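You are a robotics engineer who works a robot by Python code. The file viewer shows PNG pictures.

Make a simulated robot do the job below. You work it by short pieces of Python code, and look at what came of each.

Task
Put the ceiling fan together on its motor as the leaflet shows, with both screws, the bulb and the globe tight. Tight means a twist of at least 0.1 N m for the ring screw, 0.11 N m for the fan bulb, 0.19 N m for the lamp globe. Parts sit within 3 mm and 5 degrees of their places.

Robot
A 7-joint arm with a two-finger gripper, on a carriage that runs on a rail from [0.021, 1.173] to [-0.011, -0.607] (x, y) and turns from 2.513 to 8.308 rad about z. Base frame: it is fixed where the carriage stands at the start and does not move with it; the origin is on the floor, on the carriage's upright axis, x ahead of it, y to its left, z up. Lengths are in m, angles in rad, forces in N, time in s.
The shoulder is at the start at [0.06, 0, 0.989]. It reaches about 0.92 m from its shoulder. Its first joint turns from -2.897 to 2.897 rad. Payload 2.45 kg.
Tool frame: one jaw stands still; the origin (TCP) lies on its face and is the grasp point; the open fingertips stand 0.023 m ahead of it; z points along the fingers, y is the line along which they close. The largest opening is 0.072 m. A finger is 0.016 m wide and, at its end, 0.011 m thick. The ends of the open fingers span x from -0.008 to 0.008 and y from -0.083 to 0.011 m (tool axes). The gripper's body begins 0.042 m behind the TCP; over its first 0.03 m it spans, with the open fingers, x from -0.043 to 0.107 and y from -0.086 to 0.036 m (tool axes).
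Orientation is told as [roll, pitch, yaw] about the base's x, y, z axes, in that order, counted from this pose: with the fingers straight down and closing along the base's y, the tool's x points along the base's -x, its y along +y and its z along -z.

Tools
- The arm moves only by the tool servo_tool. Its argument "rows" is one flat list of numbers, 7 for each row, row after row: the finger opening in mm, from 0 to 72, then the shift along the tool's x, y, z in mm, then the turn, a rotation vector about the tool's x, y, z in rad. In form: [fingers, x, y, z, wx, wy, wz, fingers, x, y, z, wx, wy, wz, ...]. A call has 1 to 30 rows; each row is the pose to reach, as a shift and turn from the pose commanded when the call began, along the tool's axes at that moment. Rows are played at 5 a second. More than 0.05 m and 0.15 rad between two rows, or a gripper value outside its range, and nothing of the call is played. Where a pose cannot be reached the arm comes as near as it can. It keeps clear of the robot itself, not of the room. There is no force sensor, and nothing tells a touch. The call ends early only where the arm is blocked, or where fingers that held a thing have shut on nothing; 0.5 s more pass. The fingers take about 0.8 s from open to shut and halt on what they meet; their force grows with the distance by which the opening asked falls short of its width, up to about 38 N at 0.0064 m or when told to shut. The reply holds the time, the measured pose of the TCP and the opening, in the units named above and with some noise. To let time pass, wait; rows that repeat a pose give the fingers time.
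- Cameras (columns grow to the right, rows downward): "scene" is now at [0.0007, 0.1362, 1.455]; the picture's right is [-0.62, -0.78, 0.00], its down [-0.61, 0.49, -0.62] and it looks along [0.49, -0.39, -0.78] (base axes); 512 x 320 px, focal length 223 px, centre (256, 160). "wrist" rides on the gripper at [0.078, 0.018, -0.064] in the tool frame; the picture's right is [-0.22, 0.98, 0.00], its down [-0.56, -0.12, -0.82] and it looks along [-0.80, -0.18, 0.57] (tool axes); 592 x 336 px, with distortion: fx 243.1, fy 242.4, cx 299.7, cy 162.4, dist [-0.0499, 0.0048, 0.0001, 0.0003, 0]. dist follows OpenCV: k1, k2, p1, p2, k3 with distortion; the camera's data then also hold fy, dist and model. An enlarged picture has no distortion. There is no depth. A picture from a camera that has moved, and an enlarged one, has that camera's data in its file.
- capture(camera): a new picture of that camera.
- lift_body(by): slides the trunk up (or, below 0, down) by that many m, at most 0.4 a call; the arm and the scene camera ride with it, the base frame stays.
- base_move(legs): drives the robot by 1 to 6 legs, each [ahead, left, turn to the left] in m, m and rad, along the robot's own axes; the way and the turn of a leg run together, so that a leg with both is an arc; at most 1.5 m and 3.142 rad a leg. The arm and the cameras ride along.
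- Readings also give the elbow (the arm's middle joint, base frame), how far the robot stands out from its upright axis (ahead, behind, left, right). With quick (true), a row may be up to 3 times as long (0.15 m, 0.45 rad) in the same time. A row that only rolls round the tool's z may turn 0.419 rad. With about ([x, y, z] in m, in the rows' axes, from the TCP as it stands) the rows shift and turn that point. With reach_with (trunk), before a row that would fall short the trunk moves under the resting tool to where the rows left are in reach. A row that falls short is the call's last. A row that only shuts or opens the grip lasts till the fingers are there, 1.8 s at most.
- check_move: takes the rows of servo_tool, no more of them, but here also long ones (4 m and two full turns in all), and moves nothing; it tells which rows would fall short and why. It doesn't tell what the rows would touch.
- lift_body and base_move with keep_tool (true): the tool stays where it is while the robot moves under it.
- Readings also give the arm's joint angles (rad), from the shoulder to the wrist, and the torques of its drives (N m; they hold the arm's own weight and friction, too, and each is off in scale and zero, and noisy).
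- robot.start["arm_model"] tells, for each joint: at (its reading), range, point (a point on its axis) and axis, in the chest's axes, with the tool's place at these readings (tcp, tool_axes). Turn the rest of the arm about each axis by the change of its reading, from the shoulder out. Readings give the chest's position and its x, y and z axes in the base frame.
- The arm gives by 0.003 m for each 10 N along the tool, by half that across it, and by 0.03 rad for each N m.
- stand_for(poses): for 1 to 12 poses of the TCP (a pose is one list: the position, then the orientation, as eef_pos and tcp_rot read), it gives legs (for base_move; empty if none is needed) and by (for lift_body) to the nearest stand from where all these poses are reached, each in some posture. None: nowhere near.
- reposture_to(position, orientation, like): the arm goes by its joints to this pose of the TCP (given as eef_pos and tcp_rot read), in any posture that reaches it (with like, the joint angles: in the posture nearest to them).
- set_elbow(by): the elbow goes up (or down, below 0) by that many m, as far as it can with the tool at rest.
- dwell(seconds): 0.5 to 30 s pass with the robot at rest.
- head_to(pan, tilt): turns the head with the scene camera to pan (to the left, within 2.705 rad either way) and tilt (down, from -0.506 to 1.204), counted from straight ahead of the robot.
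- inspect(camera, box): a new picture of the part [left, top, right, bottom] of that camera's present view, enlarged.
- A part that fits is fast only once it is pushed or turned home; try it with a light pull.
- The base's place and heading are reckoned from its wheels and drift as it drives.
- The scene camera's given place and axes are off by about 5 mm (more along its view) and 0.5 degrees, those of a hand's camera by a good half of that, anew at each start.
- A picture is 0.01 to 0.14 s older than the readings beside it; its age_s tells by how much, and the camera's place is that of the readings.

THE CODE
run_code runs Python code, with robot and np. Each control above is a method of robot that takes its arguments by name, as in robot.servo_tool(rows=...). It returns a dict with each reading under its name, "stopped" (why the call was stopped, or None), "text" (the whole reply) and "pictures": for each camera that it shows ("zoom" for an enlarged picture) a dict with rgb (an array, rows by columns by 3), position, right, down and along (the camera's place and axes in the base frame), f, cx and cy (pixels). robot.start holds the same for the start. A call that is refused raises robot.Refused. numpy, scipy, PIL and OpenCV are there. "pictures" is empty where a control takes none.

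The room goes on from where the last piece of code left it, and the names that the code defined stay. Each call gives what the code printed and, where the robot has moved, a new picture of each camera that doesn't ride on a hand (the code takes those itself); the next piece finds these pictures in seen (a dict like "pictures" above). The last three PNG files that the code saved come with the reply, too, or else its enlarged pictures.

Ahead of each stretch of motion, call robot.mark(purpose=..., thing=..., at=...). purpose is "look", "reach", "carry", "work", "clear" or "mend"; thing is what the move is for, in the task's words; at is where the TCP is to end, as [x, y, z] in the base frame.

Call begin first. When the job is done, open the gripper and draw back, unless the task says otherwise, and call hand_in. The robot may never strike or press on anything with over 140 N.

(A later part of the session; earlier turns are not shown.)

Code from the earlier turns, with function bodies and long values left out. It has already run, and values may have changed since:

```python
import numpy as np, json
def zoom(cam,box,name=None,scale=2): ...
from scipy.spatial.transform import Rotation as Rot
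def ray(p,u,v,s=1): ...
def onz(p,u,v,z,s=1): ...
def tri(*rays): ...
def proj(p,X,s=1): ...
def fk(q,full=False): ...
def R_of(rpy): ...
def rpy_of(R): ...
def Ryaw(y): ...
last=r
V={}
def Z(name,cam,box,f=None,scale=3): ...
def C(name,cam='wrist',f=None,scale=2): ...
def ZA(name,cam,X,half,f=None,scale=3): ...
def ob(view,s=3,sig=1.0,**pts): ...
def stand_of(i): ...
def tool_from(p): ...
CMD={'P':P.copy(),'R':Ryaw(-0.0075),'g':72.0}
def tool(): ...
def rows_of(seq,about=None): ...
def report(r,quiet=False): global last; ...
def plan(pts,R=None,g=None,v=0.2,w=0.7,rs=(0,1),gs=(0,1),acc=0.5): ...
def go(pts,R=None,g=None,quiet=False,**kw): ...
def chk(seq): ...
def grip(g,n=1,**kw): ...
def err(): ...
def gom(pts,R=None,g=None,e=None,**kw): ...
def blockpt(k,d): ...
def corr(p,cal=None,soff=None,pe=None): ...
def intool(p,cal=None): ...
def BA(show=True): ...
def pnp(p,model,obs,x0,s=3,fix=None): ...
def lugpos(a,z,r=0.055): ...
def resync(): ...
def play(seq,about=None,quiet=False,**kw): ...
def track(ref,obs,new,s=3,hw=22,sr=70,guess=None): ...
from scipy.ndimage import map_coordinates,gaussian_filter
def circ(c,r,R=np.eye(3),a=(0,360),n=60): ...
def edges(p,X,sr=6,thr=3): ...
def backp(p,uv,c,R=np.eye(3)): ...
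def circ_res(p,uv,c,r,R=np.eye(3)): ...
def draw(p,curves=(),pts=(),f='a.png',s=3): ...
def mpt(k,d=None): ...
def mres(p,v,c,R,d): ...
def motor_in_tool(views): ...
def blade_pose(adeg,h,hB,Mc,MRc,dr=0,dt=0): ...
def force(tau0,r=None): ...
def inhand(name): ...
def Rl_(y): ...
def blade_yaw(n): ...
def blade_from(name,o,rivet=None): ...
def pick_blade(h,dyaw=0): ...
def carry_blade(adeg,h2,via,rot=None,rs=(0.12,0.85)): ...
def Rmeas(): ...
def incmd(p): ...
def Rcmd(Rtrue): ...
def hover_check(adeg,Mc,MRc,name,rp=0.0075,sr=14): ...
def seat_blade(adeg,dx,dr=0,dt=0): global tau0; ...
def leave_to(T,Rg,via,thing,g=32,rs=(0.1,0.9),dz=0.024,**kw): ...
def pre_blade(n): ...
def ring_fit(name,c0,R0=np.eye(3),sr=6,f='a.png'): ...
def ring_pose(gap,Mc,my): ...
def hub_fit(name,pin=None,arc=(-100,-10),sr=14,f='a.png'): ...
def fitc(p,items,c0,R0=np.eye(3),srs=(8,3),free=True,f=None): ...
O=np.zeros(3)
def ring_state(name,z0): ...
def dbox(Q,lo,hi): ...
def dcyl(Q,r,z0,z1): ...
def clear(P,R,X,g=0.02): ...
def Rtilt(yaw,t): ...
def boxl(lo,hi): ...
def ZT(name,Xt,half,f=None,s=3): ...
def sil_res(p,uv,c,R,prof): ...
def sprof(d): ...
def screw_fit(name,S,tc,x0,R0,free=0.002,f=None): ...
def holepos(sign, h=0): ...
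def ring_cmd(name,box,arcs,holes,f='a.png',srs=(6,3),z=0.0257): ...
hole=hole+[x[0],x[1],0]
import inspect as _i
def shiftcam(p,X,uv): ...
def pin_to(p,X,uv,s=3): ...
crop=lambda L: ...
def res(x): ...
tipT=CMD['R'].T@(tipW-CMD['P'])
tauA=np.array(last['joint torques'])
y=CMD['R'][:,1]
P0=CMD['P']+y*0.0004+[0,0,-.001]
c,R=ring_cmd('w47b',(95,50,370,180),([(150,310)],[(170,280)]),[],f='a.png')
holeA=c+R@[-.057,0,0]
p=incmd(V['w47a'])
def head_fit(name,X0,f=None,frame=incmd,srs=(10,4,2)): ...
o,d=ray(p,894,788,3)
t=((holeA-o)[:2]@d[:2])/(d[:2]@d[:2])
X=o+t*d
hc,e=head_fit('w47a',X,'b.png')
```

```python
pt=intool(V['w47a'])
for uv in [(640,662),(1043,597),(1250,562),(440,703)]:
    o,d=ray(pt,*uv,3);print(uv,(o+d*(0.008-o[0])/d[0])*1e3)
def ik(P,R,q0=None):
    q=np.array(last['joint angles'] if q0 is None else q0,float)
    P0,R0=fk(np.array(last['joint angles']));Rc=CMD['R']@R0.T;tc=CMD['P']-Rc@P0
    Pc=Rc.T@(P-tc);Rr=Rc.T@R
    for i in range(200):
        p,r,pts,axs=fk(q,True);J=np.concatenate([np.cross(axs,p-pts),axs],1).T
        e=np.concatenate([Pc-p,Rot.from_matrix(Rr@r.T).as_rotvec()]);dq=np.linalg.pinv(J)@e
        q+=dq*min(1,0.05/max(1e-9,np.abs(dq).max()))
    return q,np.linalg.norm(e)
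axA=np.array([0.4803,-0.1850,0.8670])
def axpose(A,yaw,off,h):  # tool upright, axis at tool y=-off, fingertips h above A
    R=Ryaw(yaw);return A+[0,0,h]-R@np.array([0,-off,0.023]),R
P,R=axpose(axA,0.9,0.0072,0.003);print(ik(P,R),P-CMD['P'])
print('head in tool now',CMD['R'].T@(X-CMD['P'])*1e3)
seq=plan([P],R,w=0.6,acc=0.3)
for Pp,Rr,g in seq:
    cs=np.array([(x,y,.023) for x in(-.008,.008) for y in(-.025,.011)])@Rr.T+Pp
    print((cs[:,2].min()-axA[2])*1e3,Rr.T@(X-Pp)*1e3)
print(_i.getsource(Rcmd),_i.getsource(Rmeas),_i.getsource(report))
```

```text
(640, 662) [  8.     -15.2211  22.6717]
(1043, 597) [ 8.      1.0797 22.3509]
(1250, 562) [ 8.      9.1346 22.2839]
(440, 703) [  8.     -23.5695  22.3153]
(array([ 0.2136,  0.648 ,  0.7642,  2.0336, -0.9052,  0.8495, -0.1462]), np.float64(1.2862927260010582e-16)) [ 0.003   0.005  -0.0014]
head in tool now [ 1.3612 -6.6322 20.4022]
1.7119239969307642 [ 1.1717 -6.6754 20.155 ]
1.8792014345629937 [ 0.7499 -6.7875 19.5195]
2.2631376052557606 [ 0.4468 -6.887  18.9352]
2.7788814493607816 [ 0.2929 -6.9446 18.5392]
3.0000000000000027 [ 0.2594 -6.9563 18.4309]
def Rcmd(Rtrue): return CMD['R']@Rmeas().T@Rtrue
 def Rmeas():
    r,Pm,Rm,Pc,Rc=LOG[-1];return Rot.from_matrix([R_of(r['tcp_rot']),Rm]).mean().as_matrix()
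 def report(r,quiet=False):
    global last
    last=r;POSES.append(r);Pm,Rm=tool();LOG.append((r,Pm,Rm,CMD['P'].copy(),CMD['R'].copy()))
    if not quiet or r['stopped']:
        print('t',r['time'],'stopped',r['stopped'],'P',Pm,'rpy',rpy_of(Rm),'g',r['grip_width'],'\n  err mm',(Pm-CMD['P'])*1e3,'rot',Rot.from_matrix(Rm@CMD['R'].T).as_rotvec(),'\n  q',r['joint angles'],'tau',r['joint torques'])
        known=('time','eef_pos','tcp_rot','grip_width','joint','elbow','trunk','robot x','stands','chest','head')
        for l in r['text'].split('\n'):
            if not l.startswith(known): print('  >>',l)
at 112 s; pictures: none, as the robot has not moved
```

```python
def prof(total,step=0.41,n0=2):
    # eased shares of a roll
    for n in range(1,80):
        w=np.minimum(1,np.minimum(np.arange(1,n+1),np.arange(n,0,-1))/n0)
        if abs(total)*w.max()/w.sum()<=step: return np.cumsum(w)/w.sum()
def rollseq(A,y0,y1,off,h0,h1,g,step=0.41):
    return [(*axpose(A,y0+(y1-y0)*s,off,h0+(h1-h0)*s),g) for s in prof(y1-y0,step)]
def rows_of(seq,about=None):
    rows=[];a=np.zeros(3) if about is None else np.array(about);prev=np.zeros(3)
    for P,R,g in seq:
        d=CMD['R'].T@((P+R@a)-(CMD['P']+CMD['R']@a))*1000
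        w=Rot.from_matrix(CMD['R'].T@R).as_rotvec();n=np.linalg.norm(w)
        if n>1e-9:
            w2=w-2*np.pi*w/n
            if np.linalg.norm(w2-prev)<np.linalg.norm(w-prev): w=w2
        prev=w;rows+=[float(g),*map(float,d),*map(float,w)]
    return rows
seq=plan([P],R,w=0.6,acc=0.3)+rollseq(axA,0.9,3.55,0.0072,0.003,0.003,15)
try:
    play(seq)
except robot.Refused as e: print(e)
ZT('w48a',np.array([0,-.007,.02]),0.02,'a.png');C('w48','wrist','b.png')
```

```text
row 7 steps farther than a row can; nothing moved
at 112 s; pictures: scene, a.png, b.png
```

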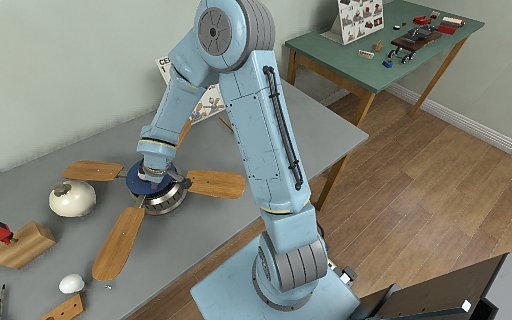

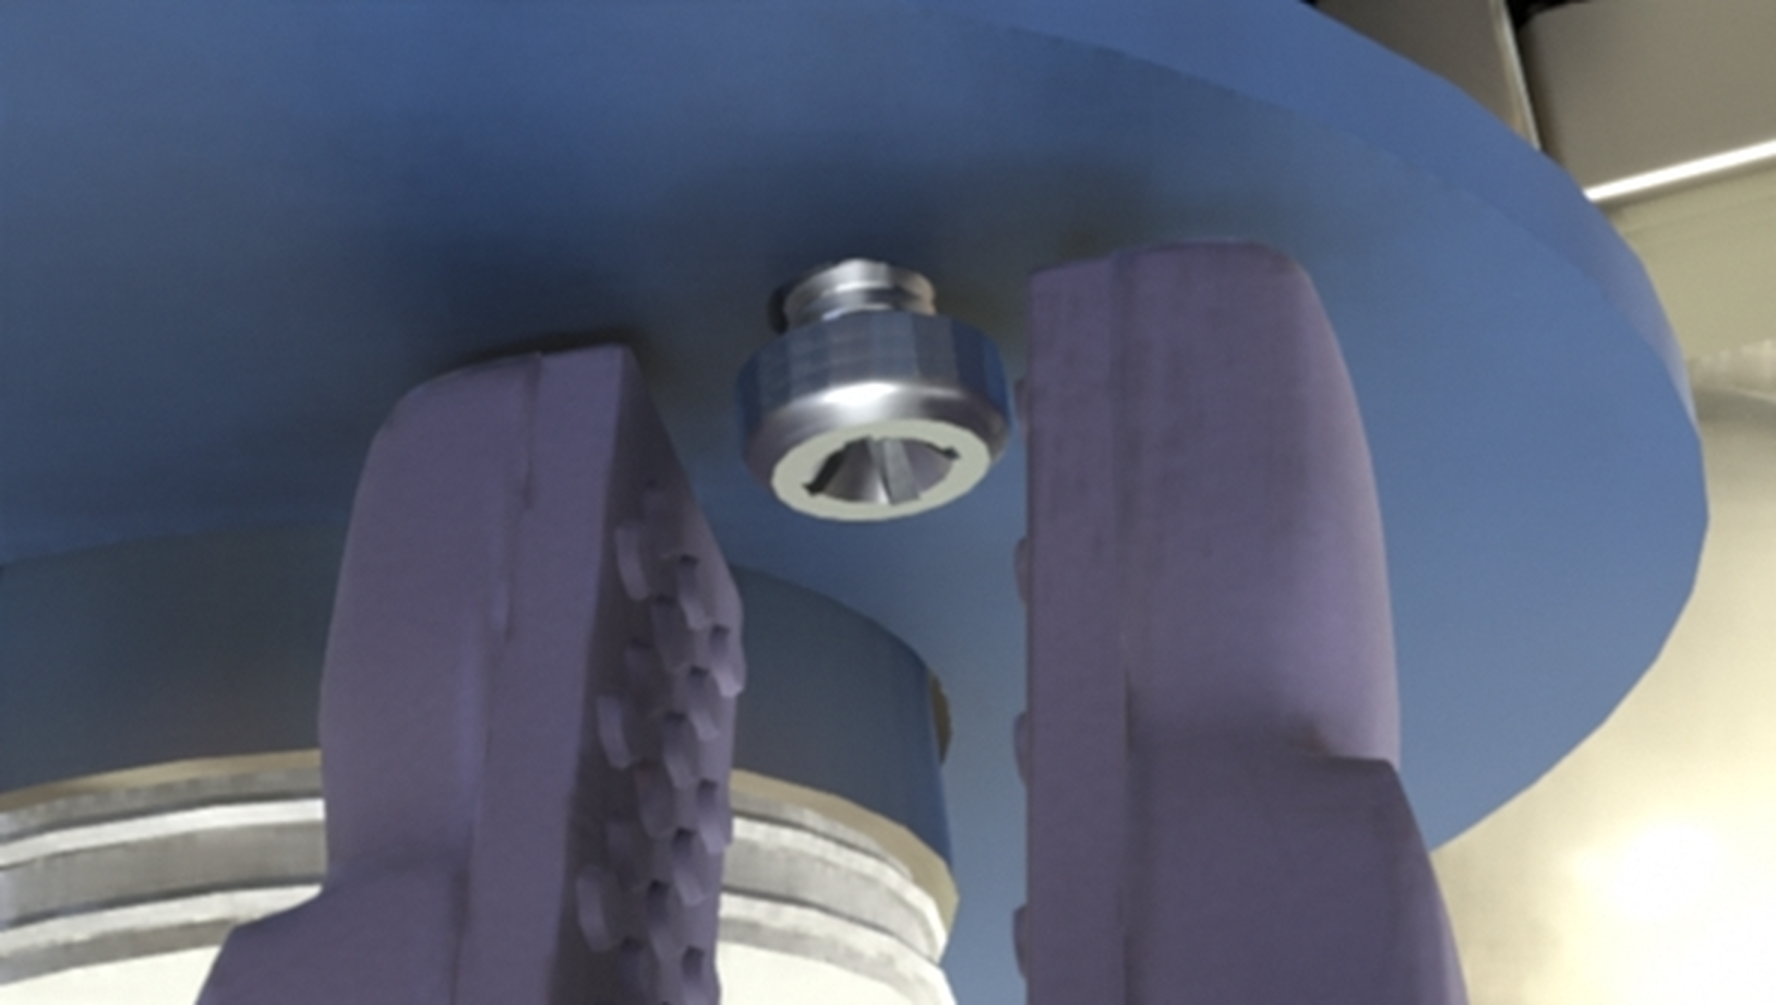

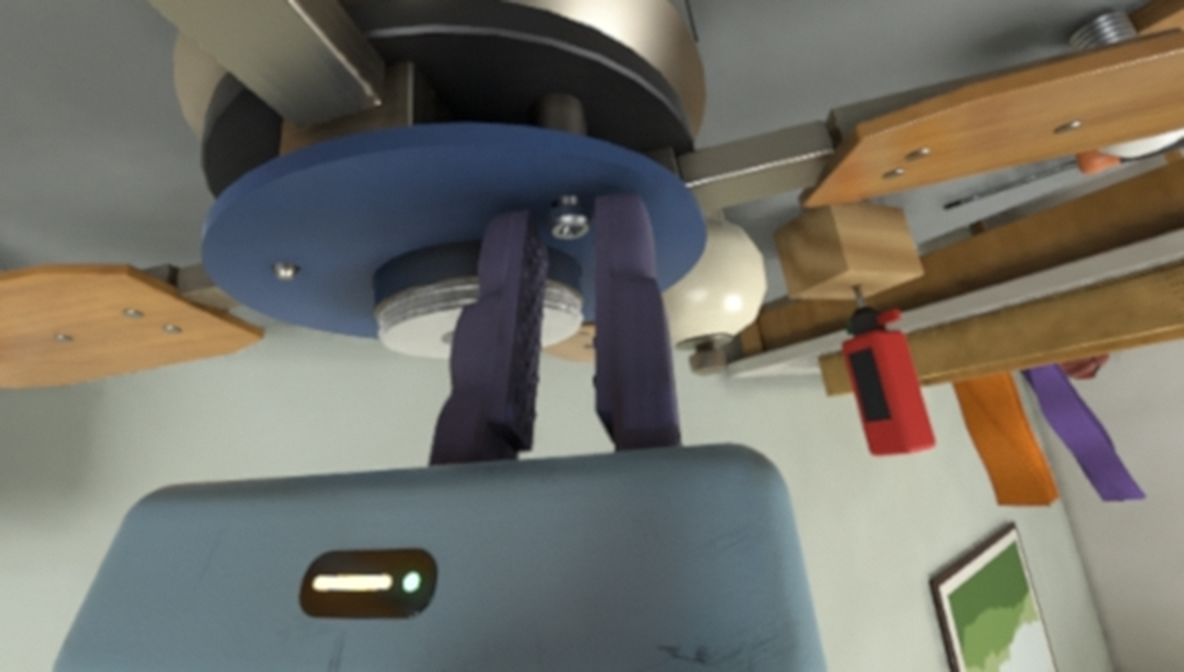

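```python
play(plan([P],R,w=0.6,acc=0.3))
ZT('w48a',np.array([0,-.007,.02]),0.02,'a.png')
p48=incmd(V['w48a']);hc48,e=head_fit('w48a',axA+[0,0,.0075],'a.png',srs=(14,6,2));print((hc48-axA)*1e3,e)
c,R_=ring_cmd('w48b',(130,0,380,150),([(150,310)],[(180,280)]),[],f='b.png');print(c+R_@[-.057,0,0])
```

```text
t 113.8 stopped None P [ 0.4741 -0.1812  0.8918] rpy [0.0024 0.0059 0.9017] g 0.0143 
  err mm [-0.5473 -0.6973 -1.1512] rot [-0.0031  0.0055  0.0017] 
  q [0.234, 0.663, 0.798, 2.032, -0.932, 0.873, -0.134] tau [1.24, -17.53, 4.51, -7.47, -0.06, -0.01, 0.36]
[-0.83   -1.1082  8.8405] 0.31
ring [ 0.5379 -0.1859  0.8656] [-0.0022  0.0151 -0.012 ] 0.69
[ 0.4809 -0.1852  0.8665]
at 114 s; pictures: scene, a.png, b.png
```

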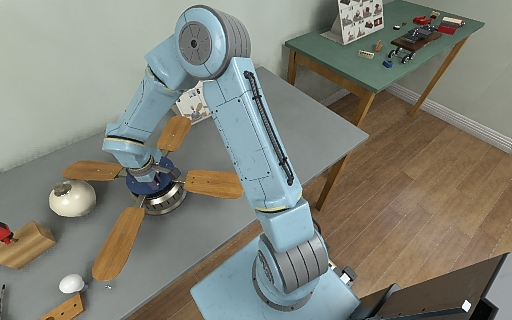

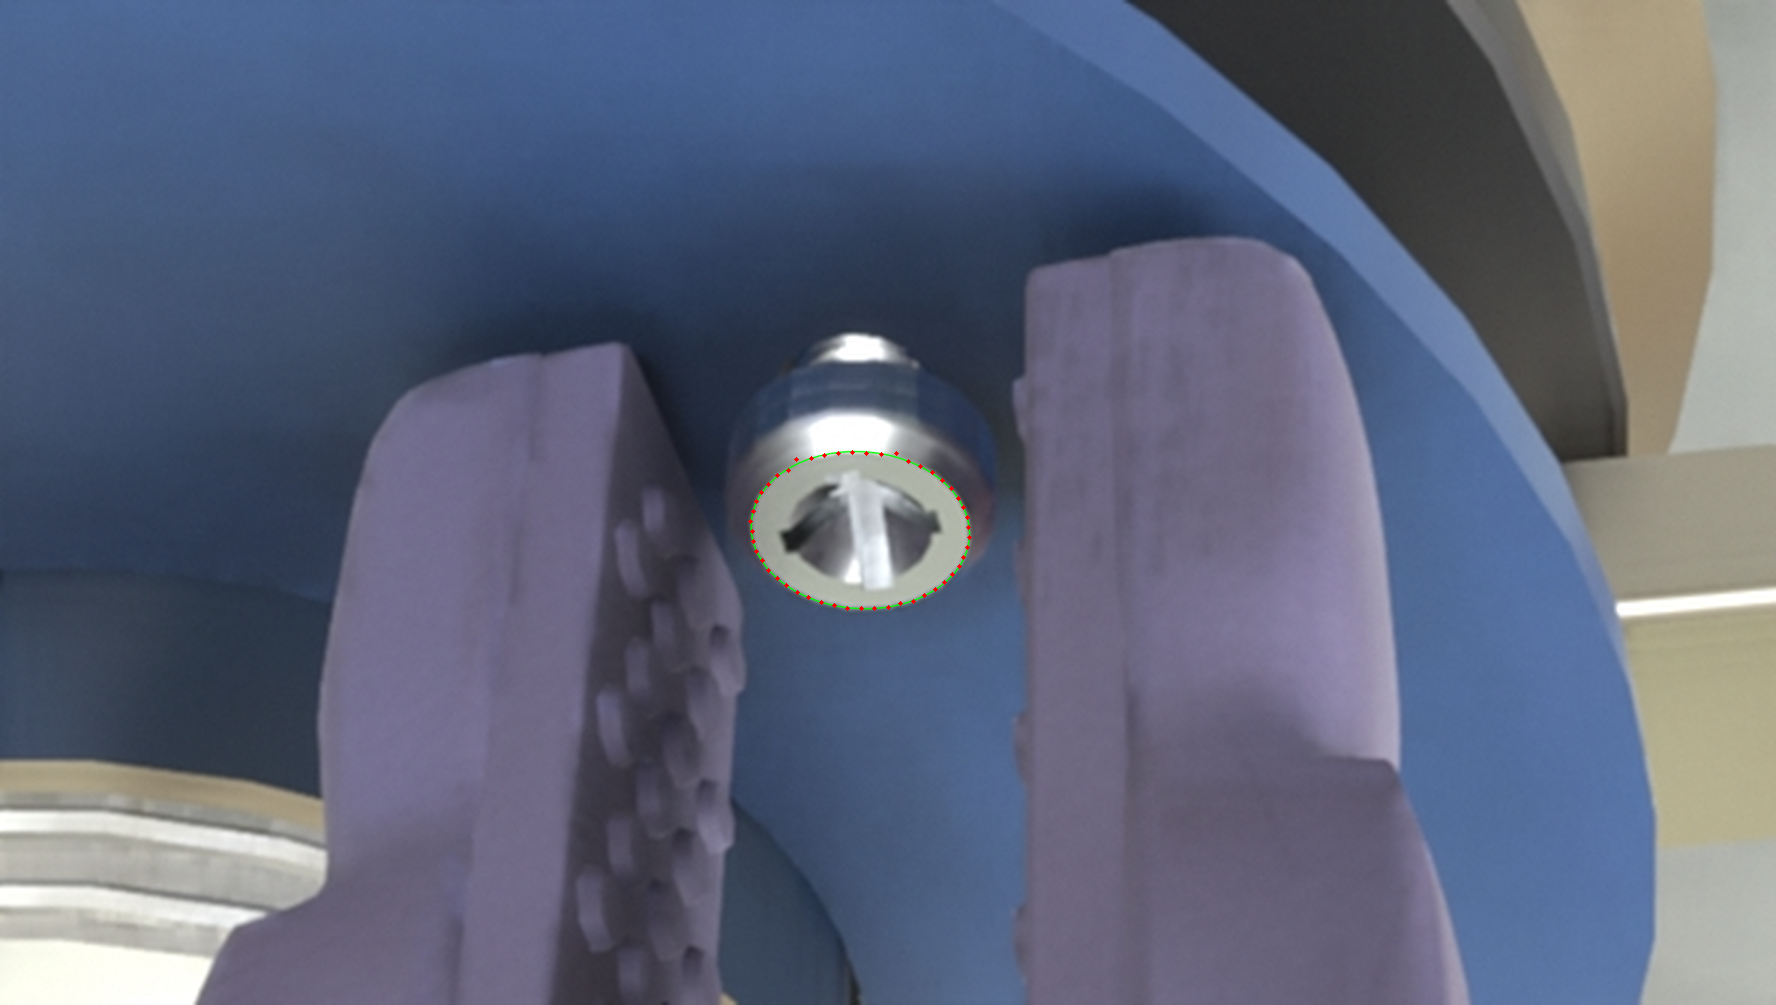

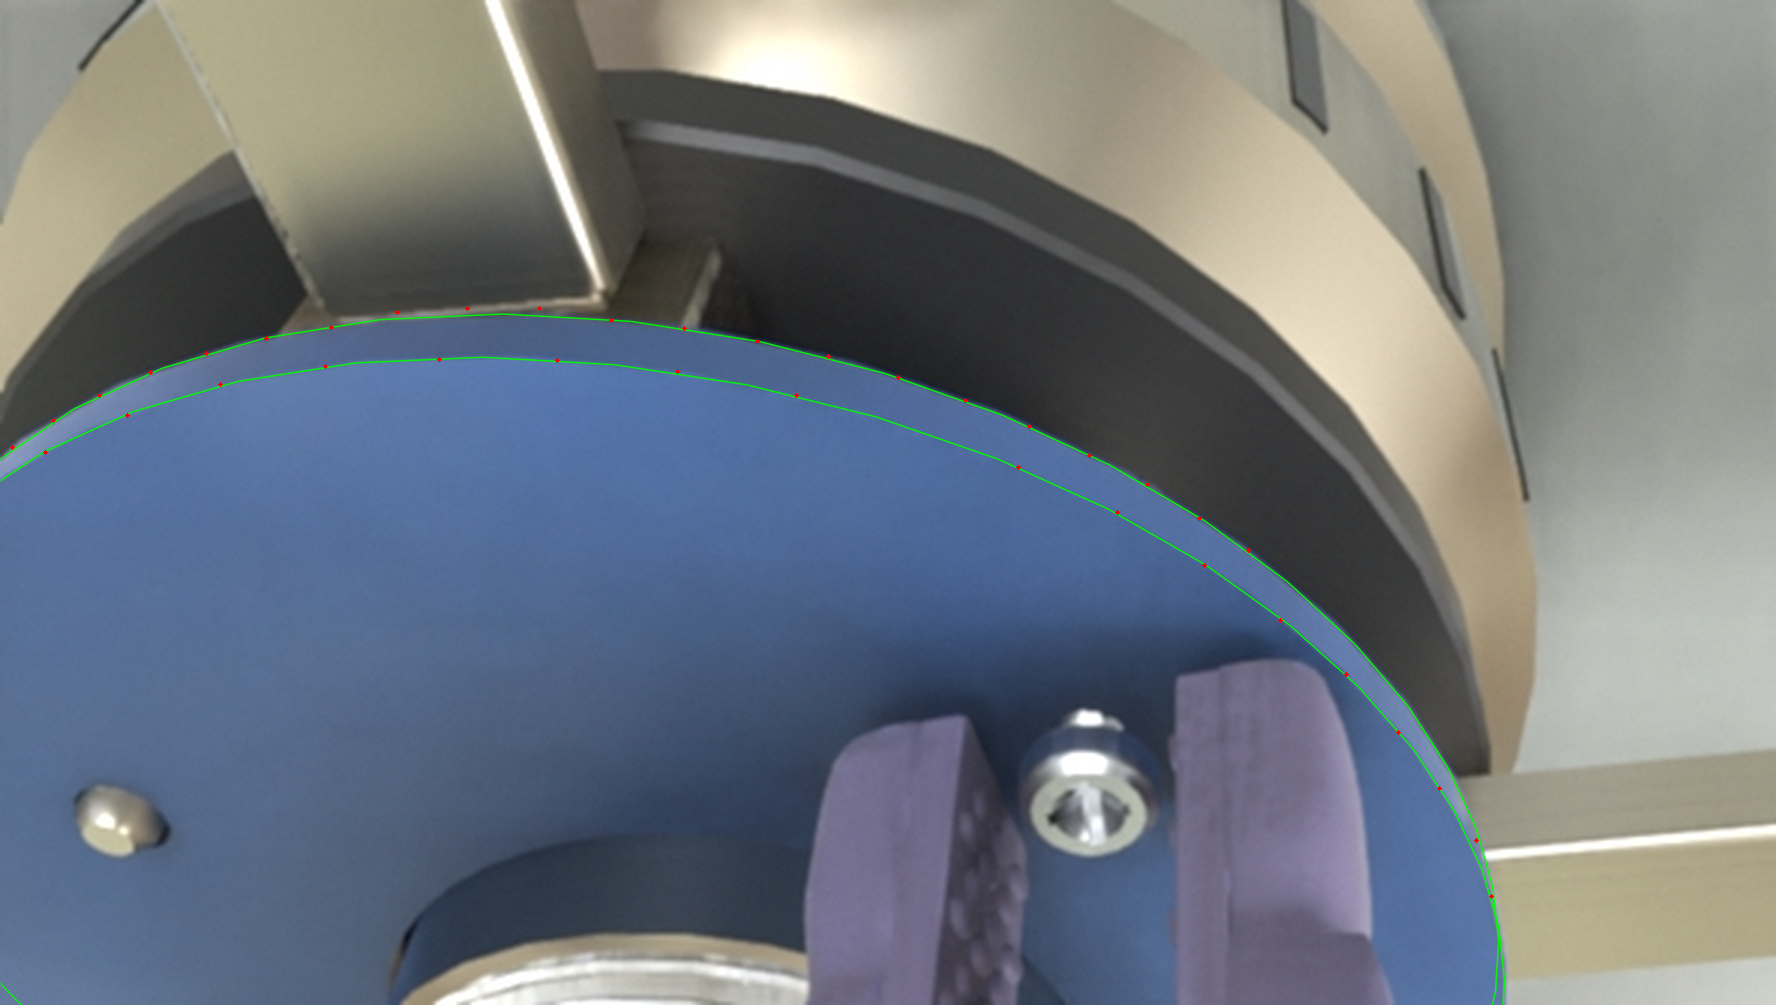

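```python
try:
    play(rollseq(axA,0.9,3.58,0.0072,0.003,0.003,15),about=[0,-.0072,.02])
    ZT('w49a',np.array([0,-.007,.02]),0.02,'a.png')
    p49=incmd(V['w49a']);hc49,e=head_fit('w49a',axA+[0,0,.0075],'a.png',srs=(14,6,2));print((hc49-axA)*1e3,e)
    def tri2(L):
        A=np.zeros((3,3));b=np.zeros(3)
        for p,X in L:
            d=X-p['position'];d/=np.linalg.norm(d);M=np.eye(3)-np.outer(d,d);A+=M;b+=M@X
        return np.linalg.solve(A,b)
    H=tri2([(p48,hc48),(p49,hc49)]);print((H-axA)*1e3)
except robot.Refused as e: print(e)
C('w49','wrist','b.png')
```

```text
row 2 steps farther than a row can; nothing moved
at 114 s; pictures: scene, b.png
```

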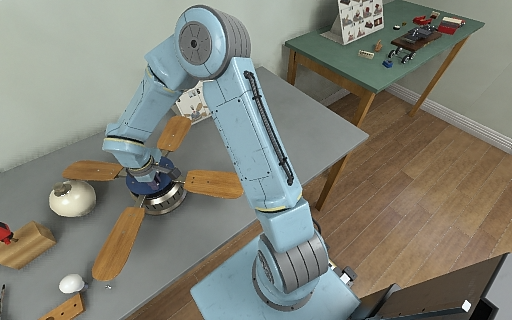

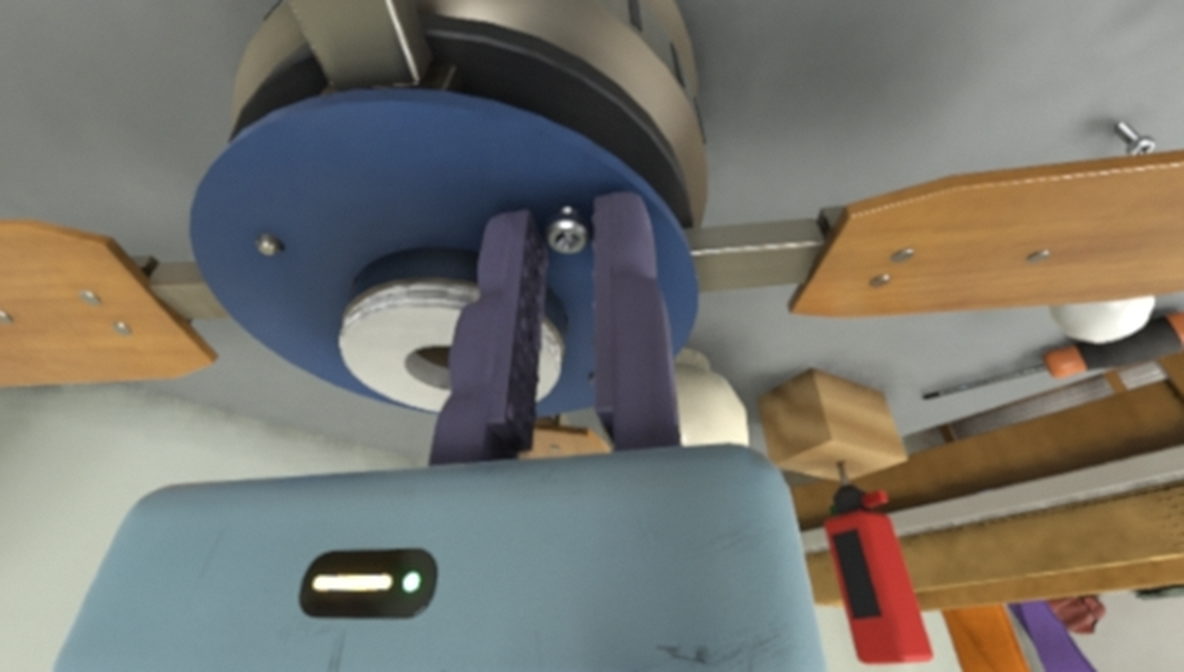

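```python
def tri2(L):
    A=np.zeros((3,3));b=np.zeros(3)
    for p,X in L:
        d=X-p['position'];d/=np.linalg.norm(d);M=np.eye(3)-np.outer(d,d);A+=M;b+=M@X
    return np.linalg.solve(A,b)
try:
    play(rollseq(axA,0.9,3.58,0.0072,0.003,0.003,15,0.272),about=[0,-.0072,.02])
    ZT('w49a',np.array([0,-.007,.02]),0.02,'a.png')
    p49=incmd(V['w49a']);hc49,e=head_fit('w49a',axA+[0,0,.0075],'a.png',srs=(14,6,2));print((hc49-axA)*1e3,e)
    H=tri2([(p48,hc48),(p49,hc49)]);print((H-axA)*1e3)
except robot.Refused as e: print(e)
C('w49','wrist','b.png')
```

```text
t 116.4 stopped None P [ 0.482  -0.1923  0.891 ] rpy [ 0.0052 -0.0013 -2.7036] g 0.0143 
  err mm [-1.371  -0.7313 -2.0326] rot [-0.0053 -0.001  -0.0004] 
  q [0.443, 0.853, 1.127, 2.016, -1.292, 1.127, -2.677] tau [2.01, -18.32, 7.44, -6.06, 0.08, -0.14, 0.31]
[-16.3532  -2.7064  -9.2204] 1.09
[ 0.2726 -0.2496  7.4745]
at 116 s; pictures: scene, a.png, b.png
```

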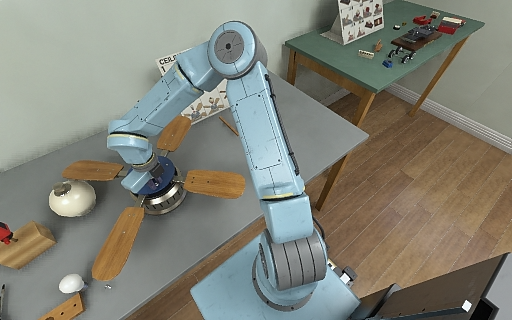

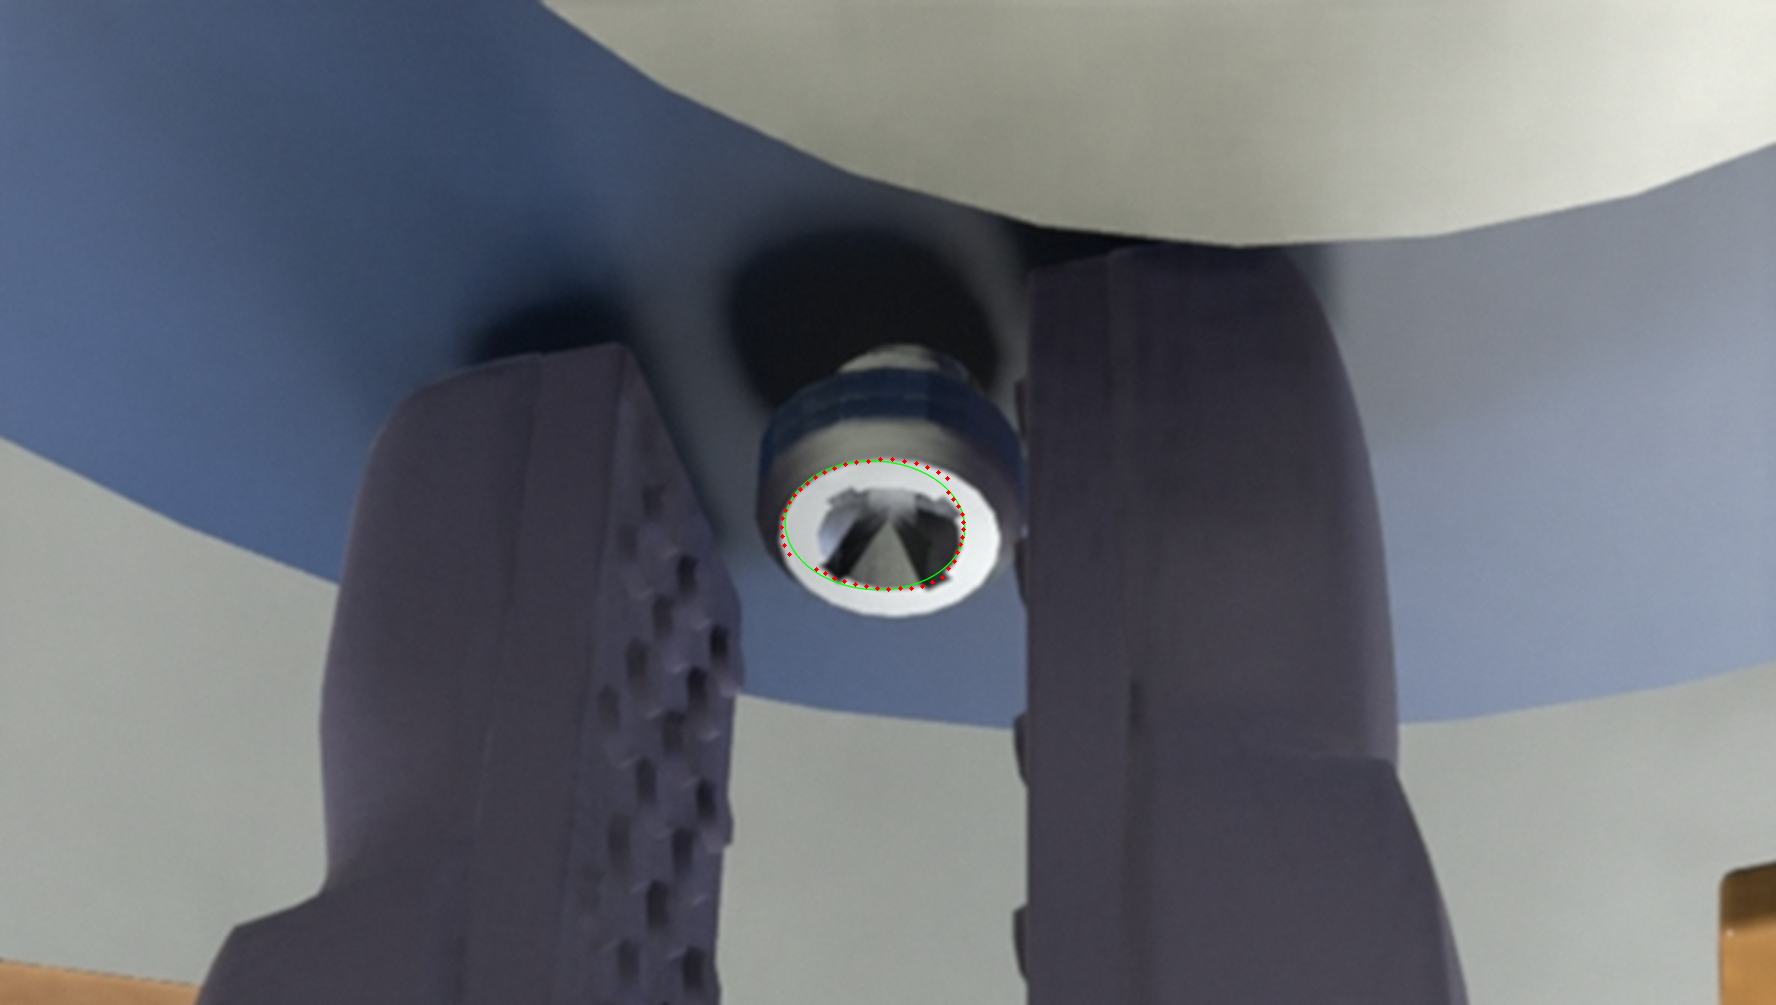

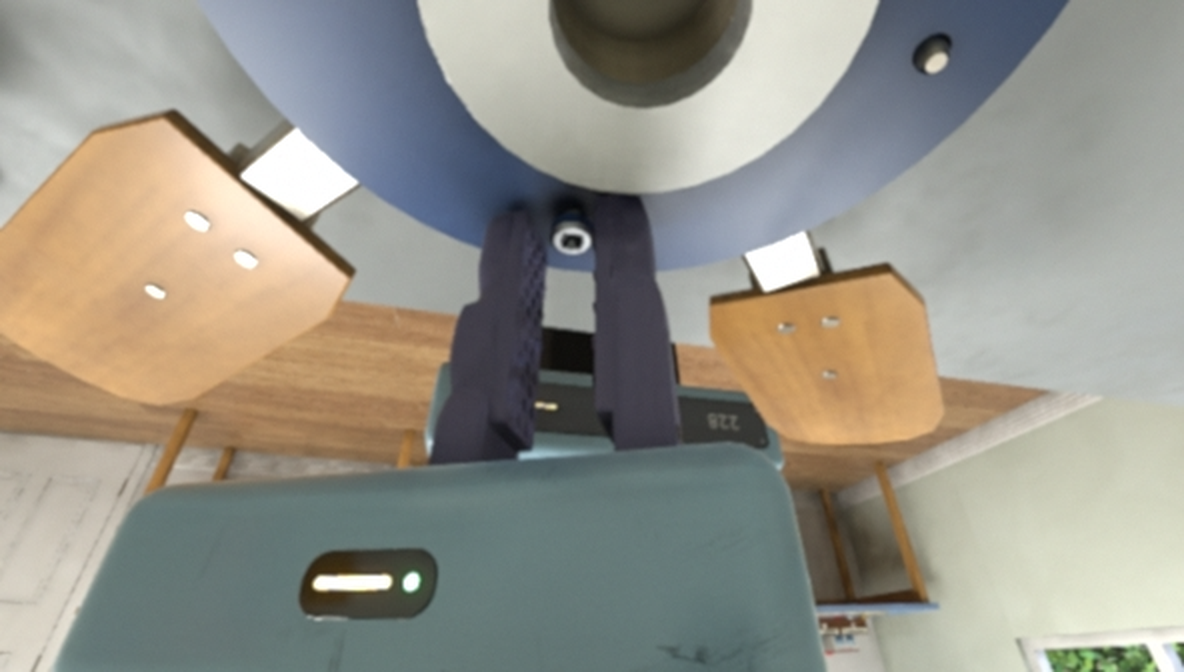

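```python
RT=.00436
def head_find(name,X0,f=None,rng=60):
    p=incmd(V[name]);I=gaussian_filter(p['rgb'].astype(float).mean(2),0.8)
    a=proj(p,circ(X0,RT-.0004,n=48));b=proj(p,circ(X0,RT+.0004,n=48));best=(-1e9,0,0)
    for du in range(-rng,rng+1):
        dv=np.arange(-rng,rng+1)[:,None]
        s=np.tanh((map_coordinates(I,[a[:,1]+dv-.5,a[:,0]+du-.5+0*dv],order=1)-map_coordinates(I,[b[:,1]+dv-.5,b[:,0]+du-.5+0*dv],order=1))/60).mean(1)
        if s.max()>best[0]: best=(s.max(),du,dv[s.argmax(),0])
    u=proj(p,X0)[0]+best[1:];o,d=ray(p,*u);X=o+d*np.linalg.norm(X0-o)
    c,R,e=fitc(p,[(O,RT,(0,360),60)],X,srs=(3,2),free=False,f=f)
    print('head top',c,'tool',Rmeas().T@(c-CMD['P'])*1e3,'rms',e);return p,c
p49,hc49=head_find('w49a',axA+[0,0,.0075],'a.png');H=tri2([(p48,hc48),(p49,hc49)]);print((H-axA)*1e3,(hc49-axA)*1e3)
```

```text
head top [ 0.4808 -0.1857  0.8754] tool [ 0.1921 -6.399  17.5972] rms 0.14
[-0.0295 -0.7093  7.8922] [ 0.5216 -0.7488  8.367 ]
at 116 s; pictures: a.png
```

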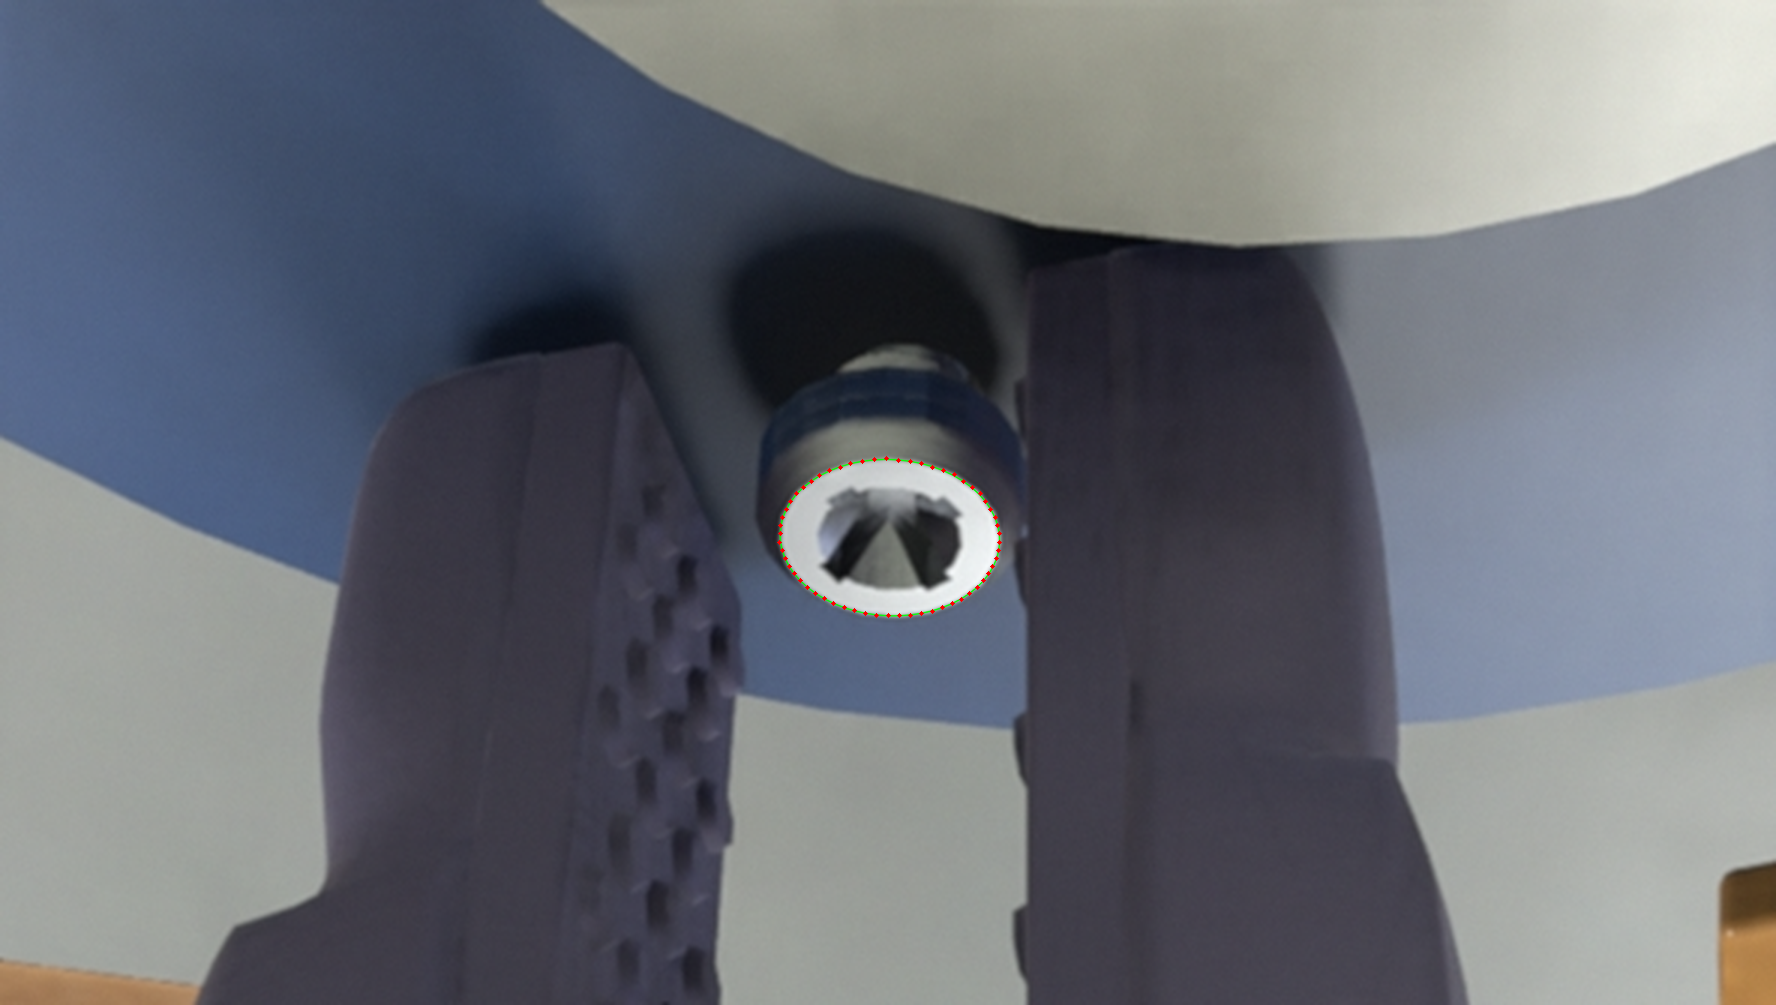

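```python
axA=axA+np.array([0.2,-0.5,0.3])*1e-3
def taus(n=12):
    T=[]
    for i in range(n):
        r=robot.capture(camera='wrist')
        if 'joint torques' not in r: return np.array(last['joint torques'])
        T.append(r['joint torques'])
    return np.mean(T,0)
print(list(robot.capture(camera='wrist').keys()));t0=taus();print(t0)
robot.mark(purpose='work',thing='ring screw',at=[float(x) for x in axpose(axA,-1.9,.0048,.001)[0]])
GS=5.5
P1,R1=axpose(axA,3.58,.0049,.0022)
play([(P1,R1,15),(P1,R1,GS)])
ZT('w50a',np.array([0,-.007,.02]),0.02,'a.png');head_find('w50a',axA+[0,0,.0075],'a.png')
play(rollseq(axA,3.58,-1.9,0.0048,0.0022,0.0008,GS,0.39),about=[0,-.0048,.02])
print(taus()-t0)
ZT('w51a',np.array([0,-.007,.02]),0.02,'b.png');head_find('w51a',axA+[0,0,.007],'b.png')
```

```text
['stopped', 'text', 'taken', 'pictures']
[  2.01 -18.32   7.44  -6.06   0.08  -0.14   0.31]
t 117.3 stopped None P [ 0.4816 -0.1903  0.8906] rpy [-0.0008  0.0008 -2.706 ] g 0.0097 
  err mm [-0.9717 -0.3191 -1.8975] rot [ 0.001  -0.0004 -0.0028] 
  q [0.45, 0.867, 1.143, 2.019, -1.307, 1.136, -2.667] tau [1.74, -16.7, 6.81, -5.81, 0.19, 0.03, 0.34]
head top [ 0.4811 -0.1854  0.875 ] tool [ 0.5934 -4.7661 17.465 ] rms 0.56
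t 120.9 stopped None P [ 0.4836 -0.1873  0.8908] rpy [ 0.0014  0.0039 -1.9067] g 0.0097 
  err mm [-1.4588 -0.2317 -0.2812] rot [ 0.0033 -0.0026 -0.0067] 
  q [-0.223, 0.538, 0.138, 2.011, -0.302, 0.695, 2.162] tau [1.35, -17.41, 0.69, -6.16, 0.11, 0.2, 0.3]
[-0.66  0.91 -6.75 -0.1   0.03  0.34 -0.01]
head top [ 0.4811 -0.1846  0.8741] tool [ 0.9734 -4.5792 16.9525] rms 0.61
at 121 s; pictures: scene, a.png, b.png
```

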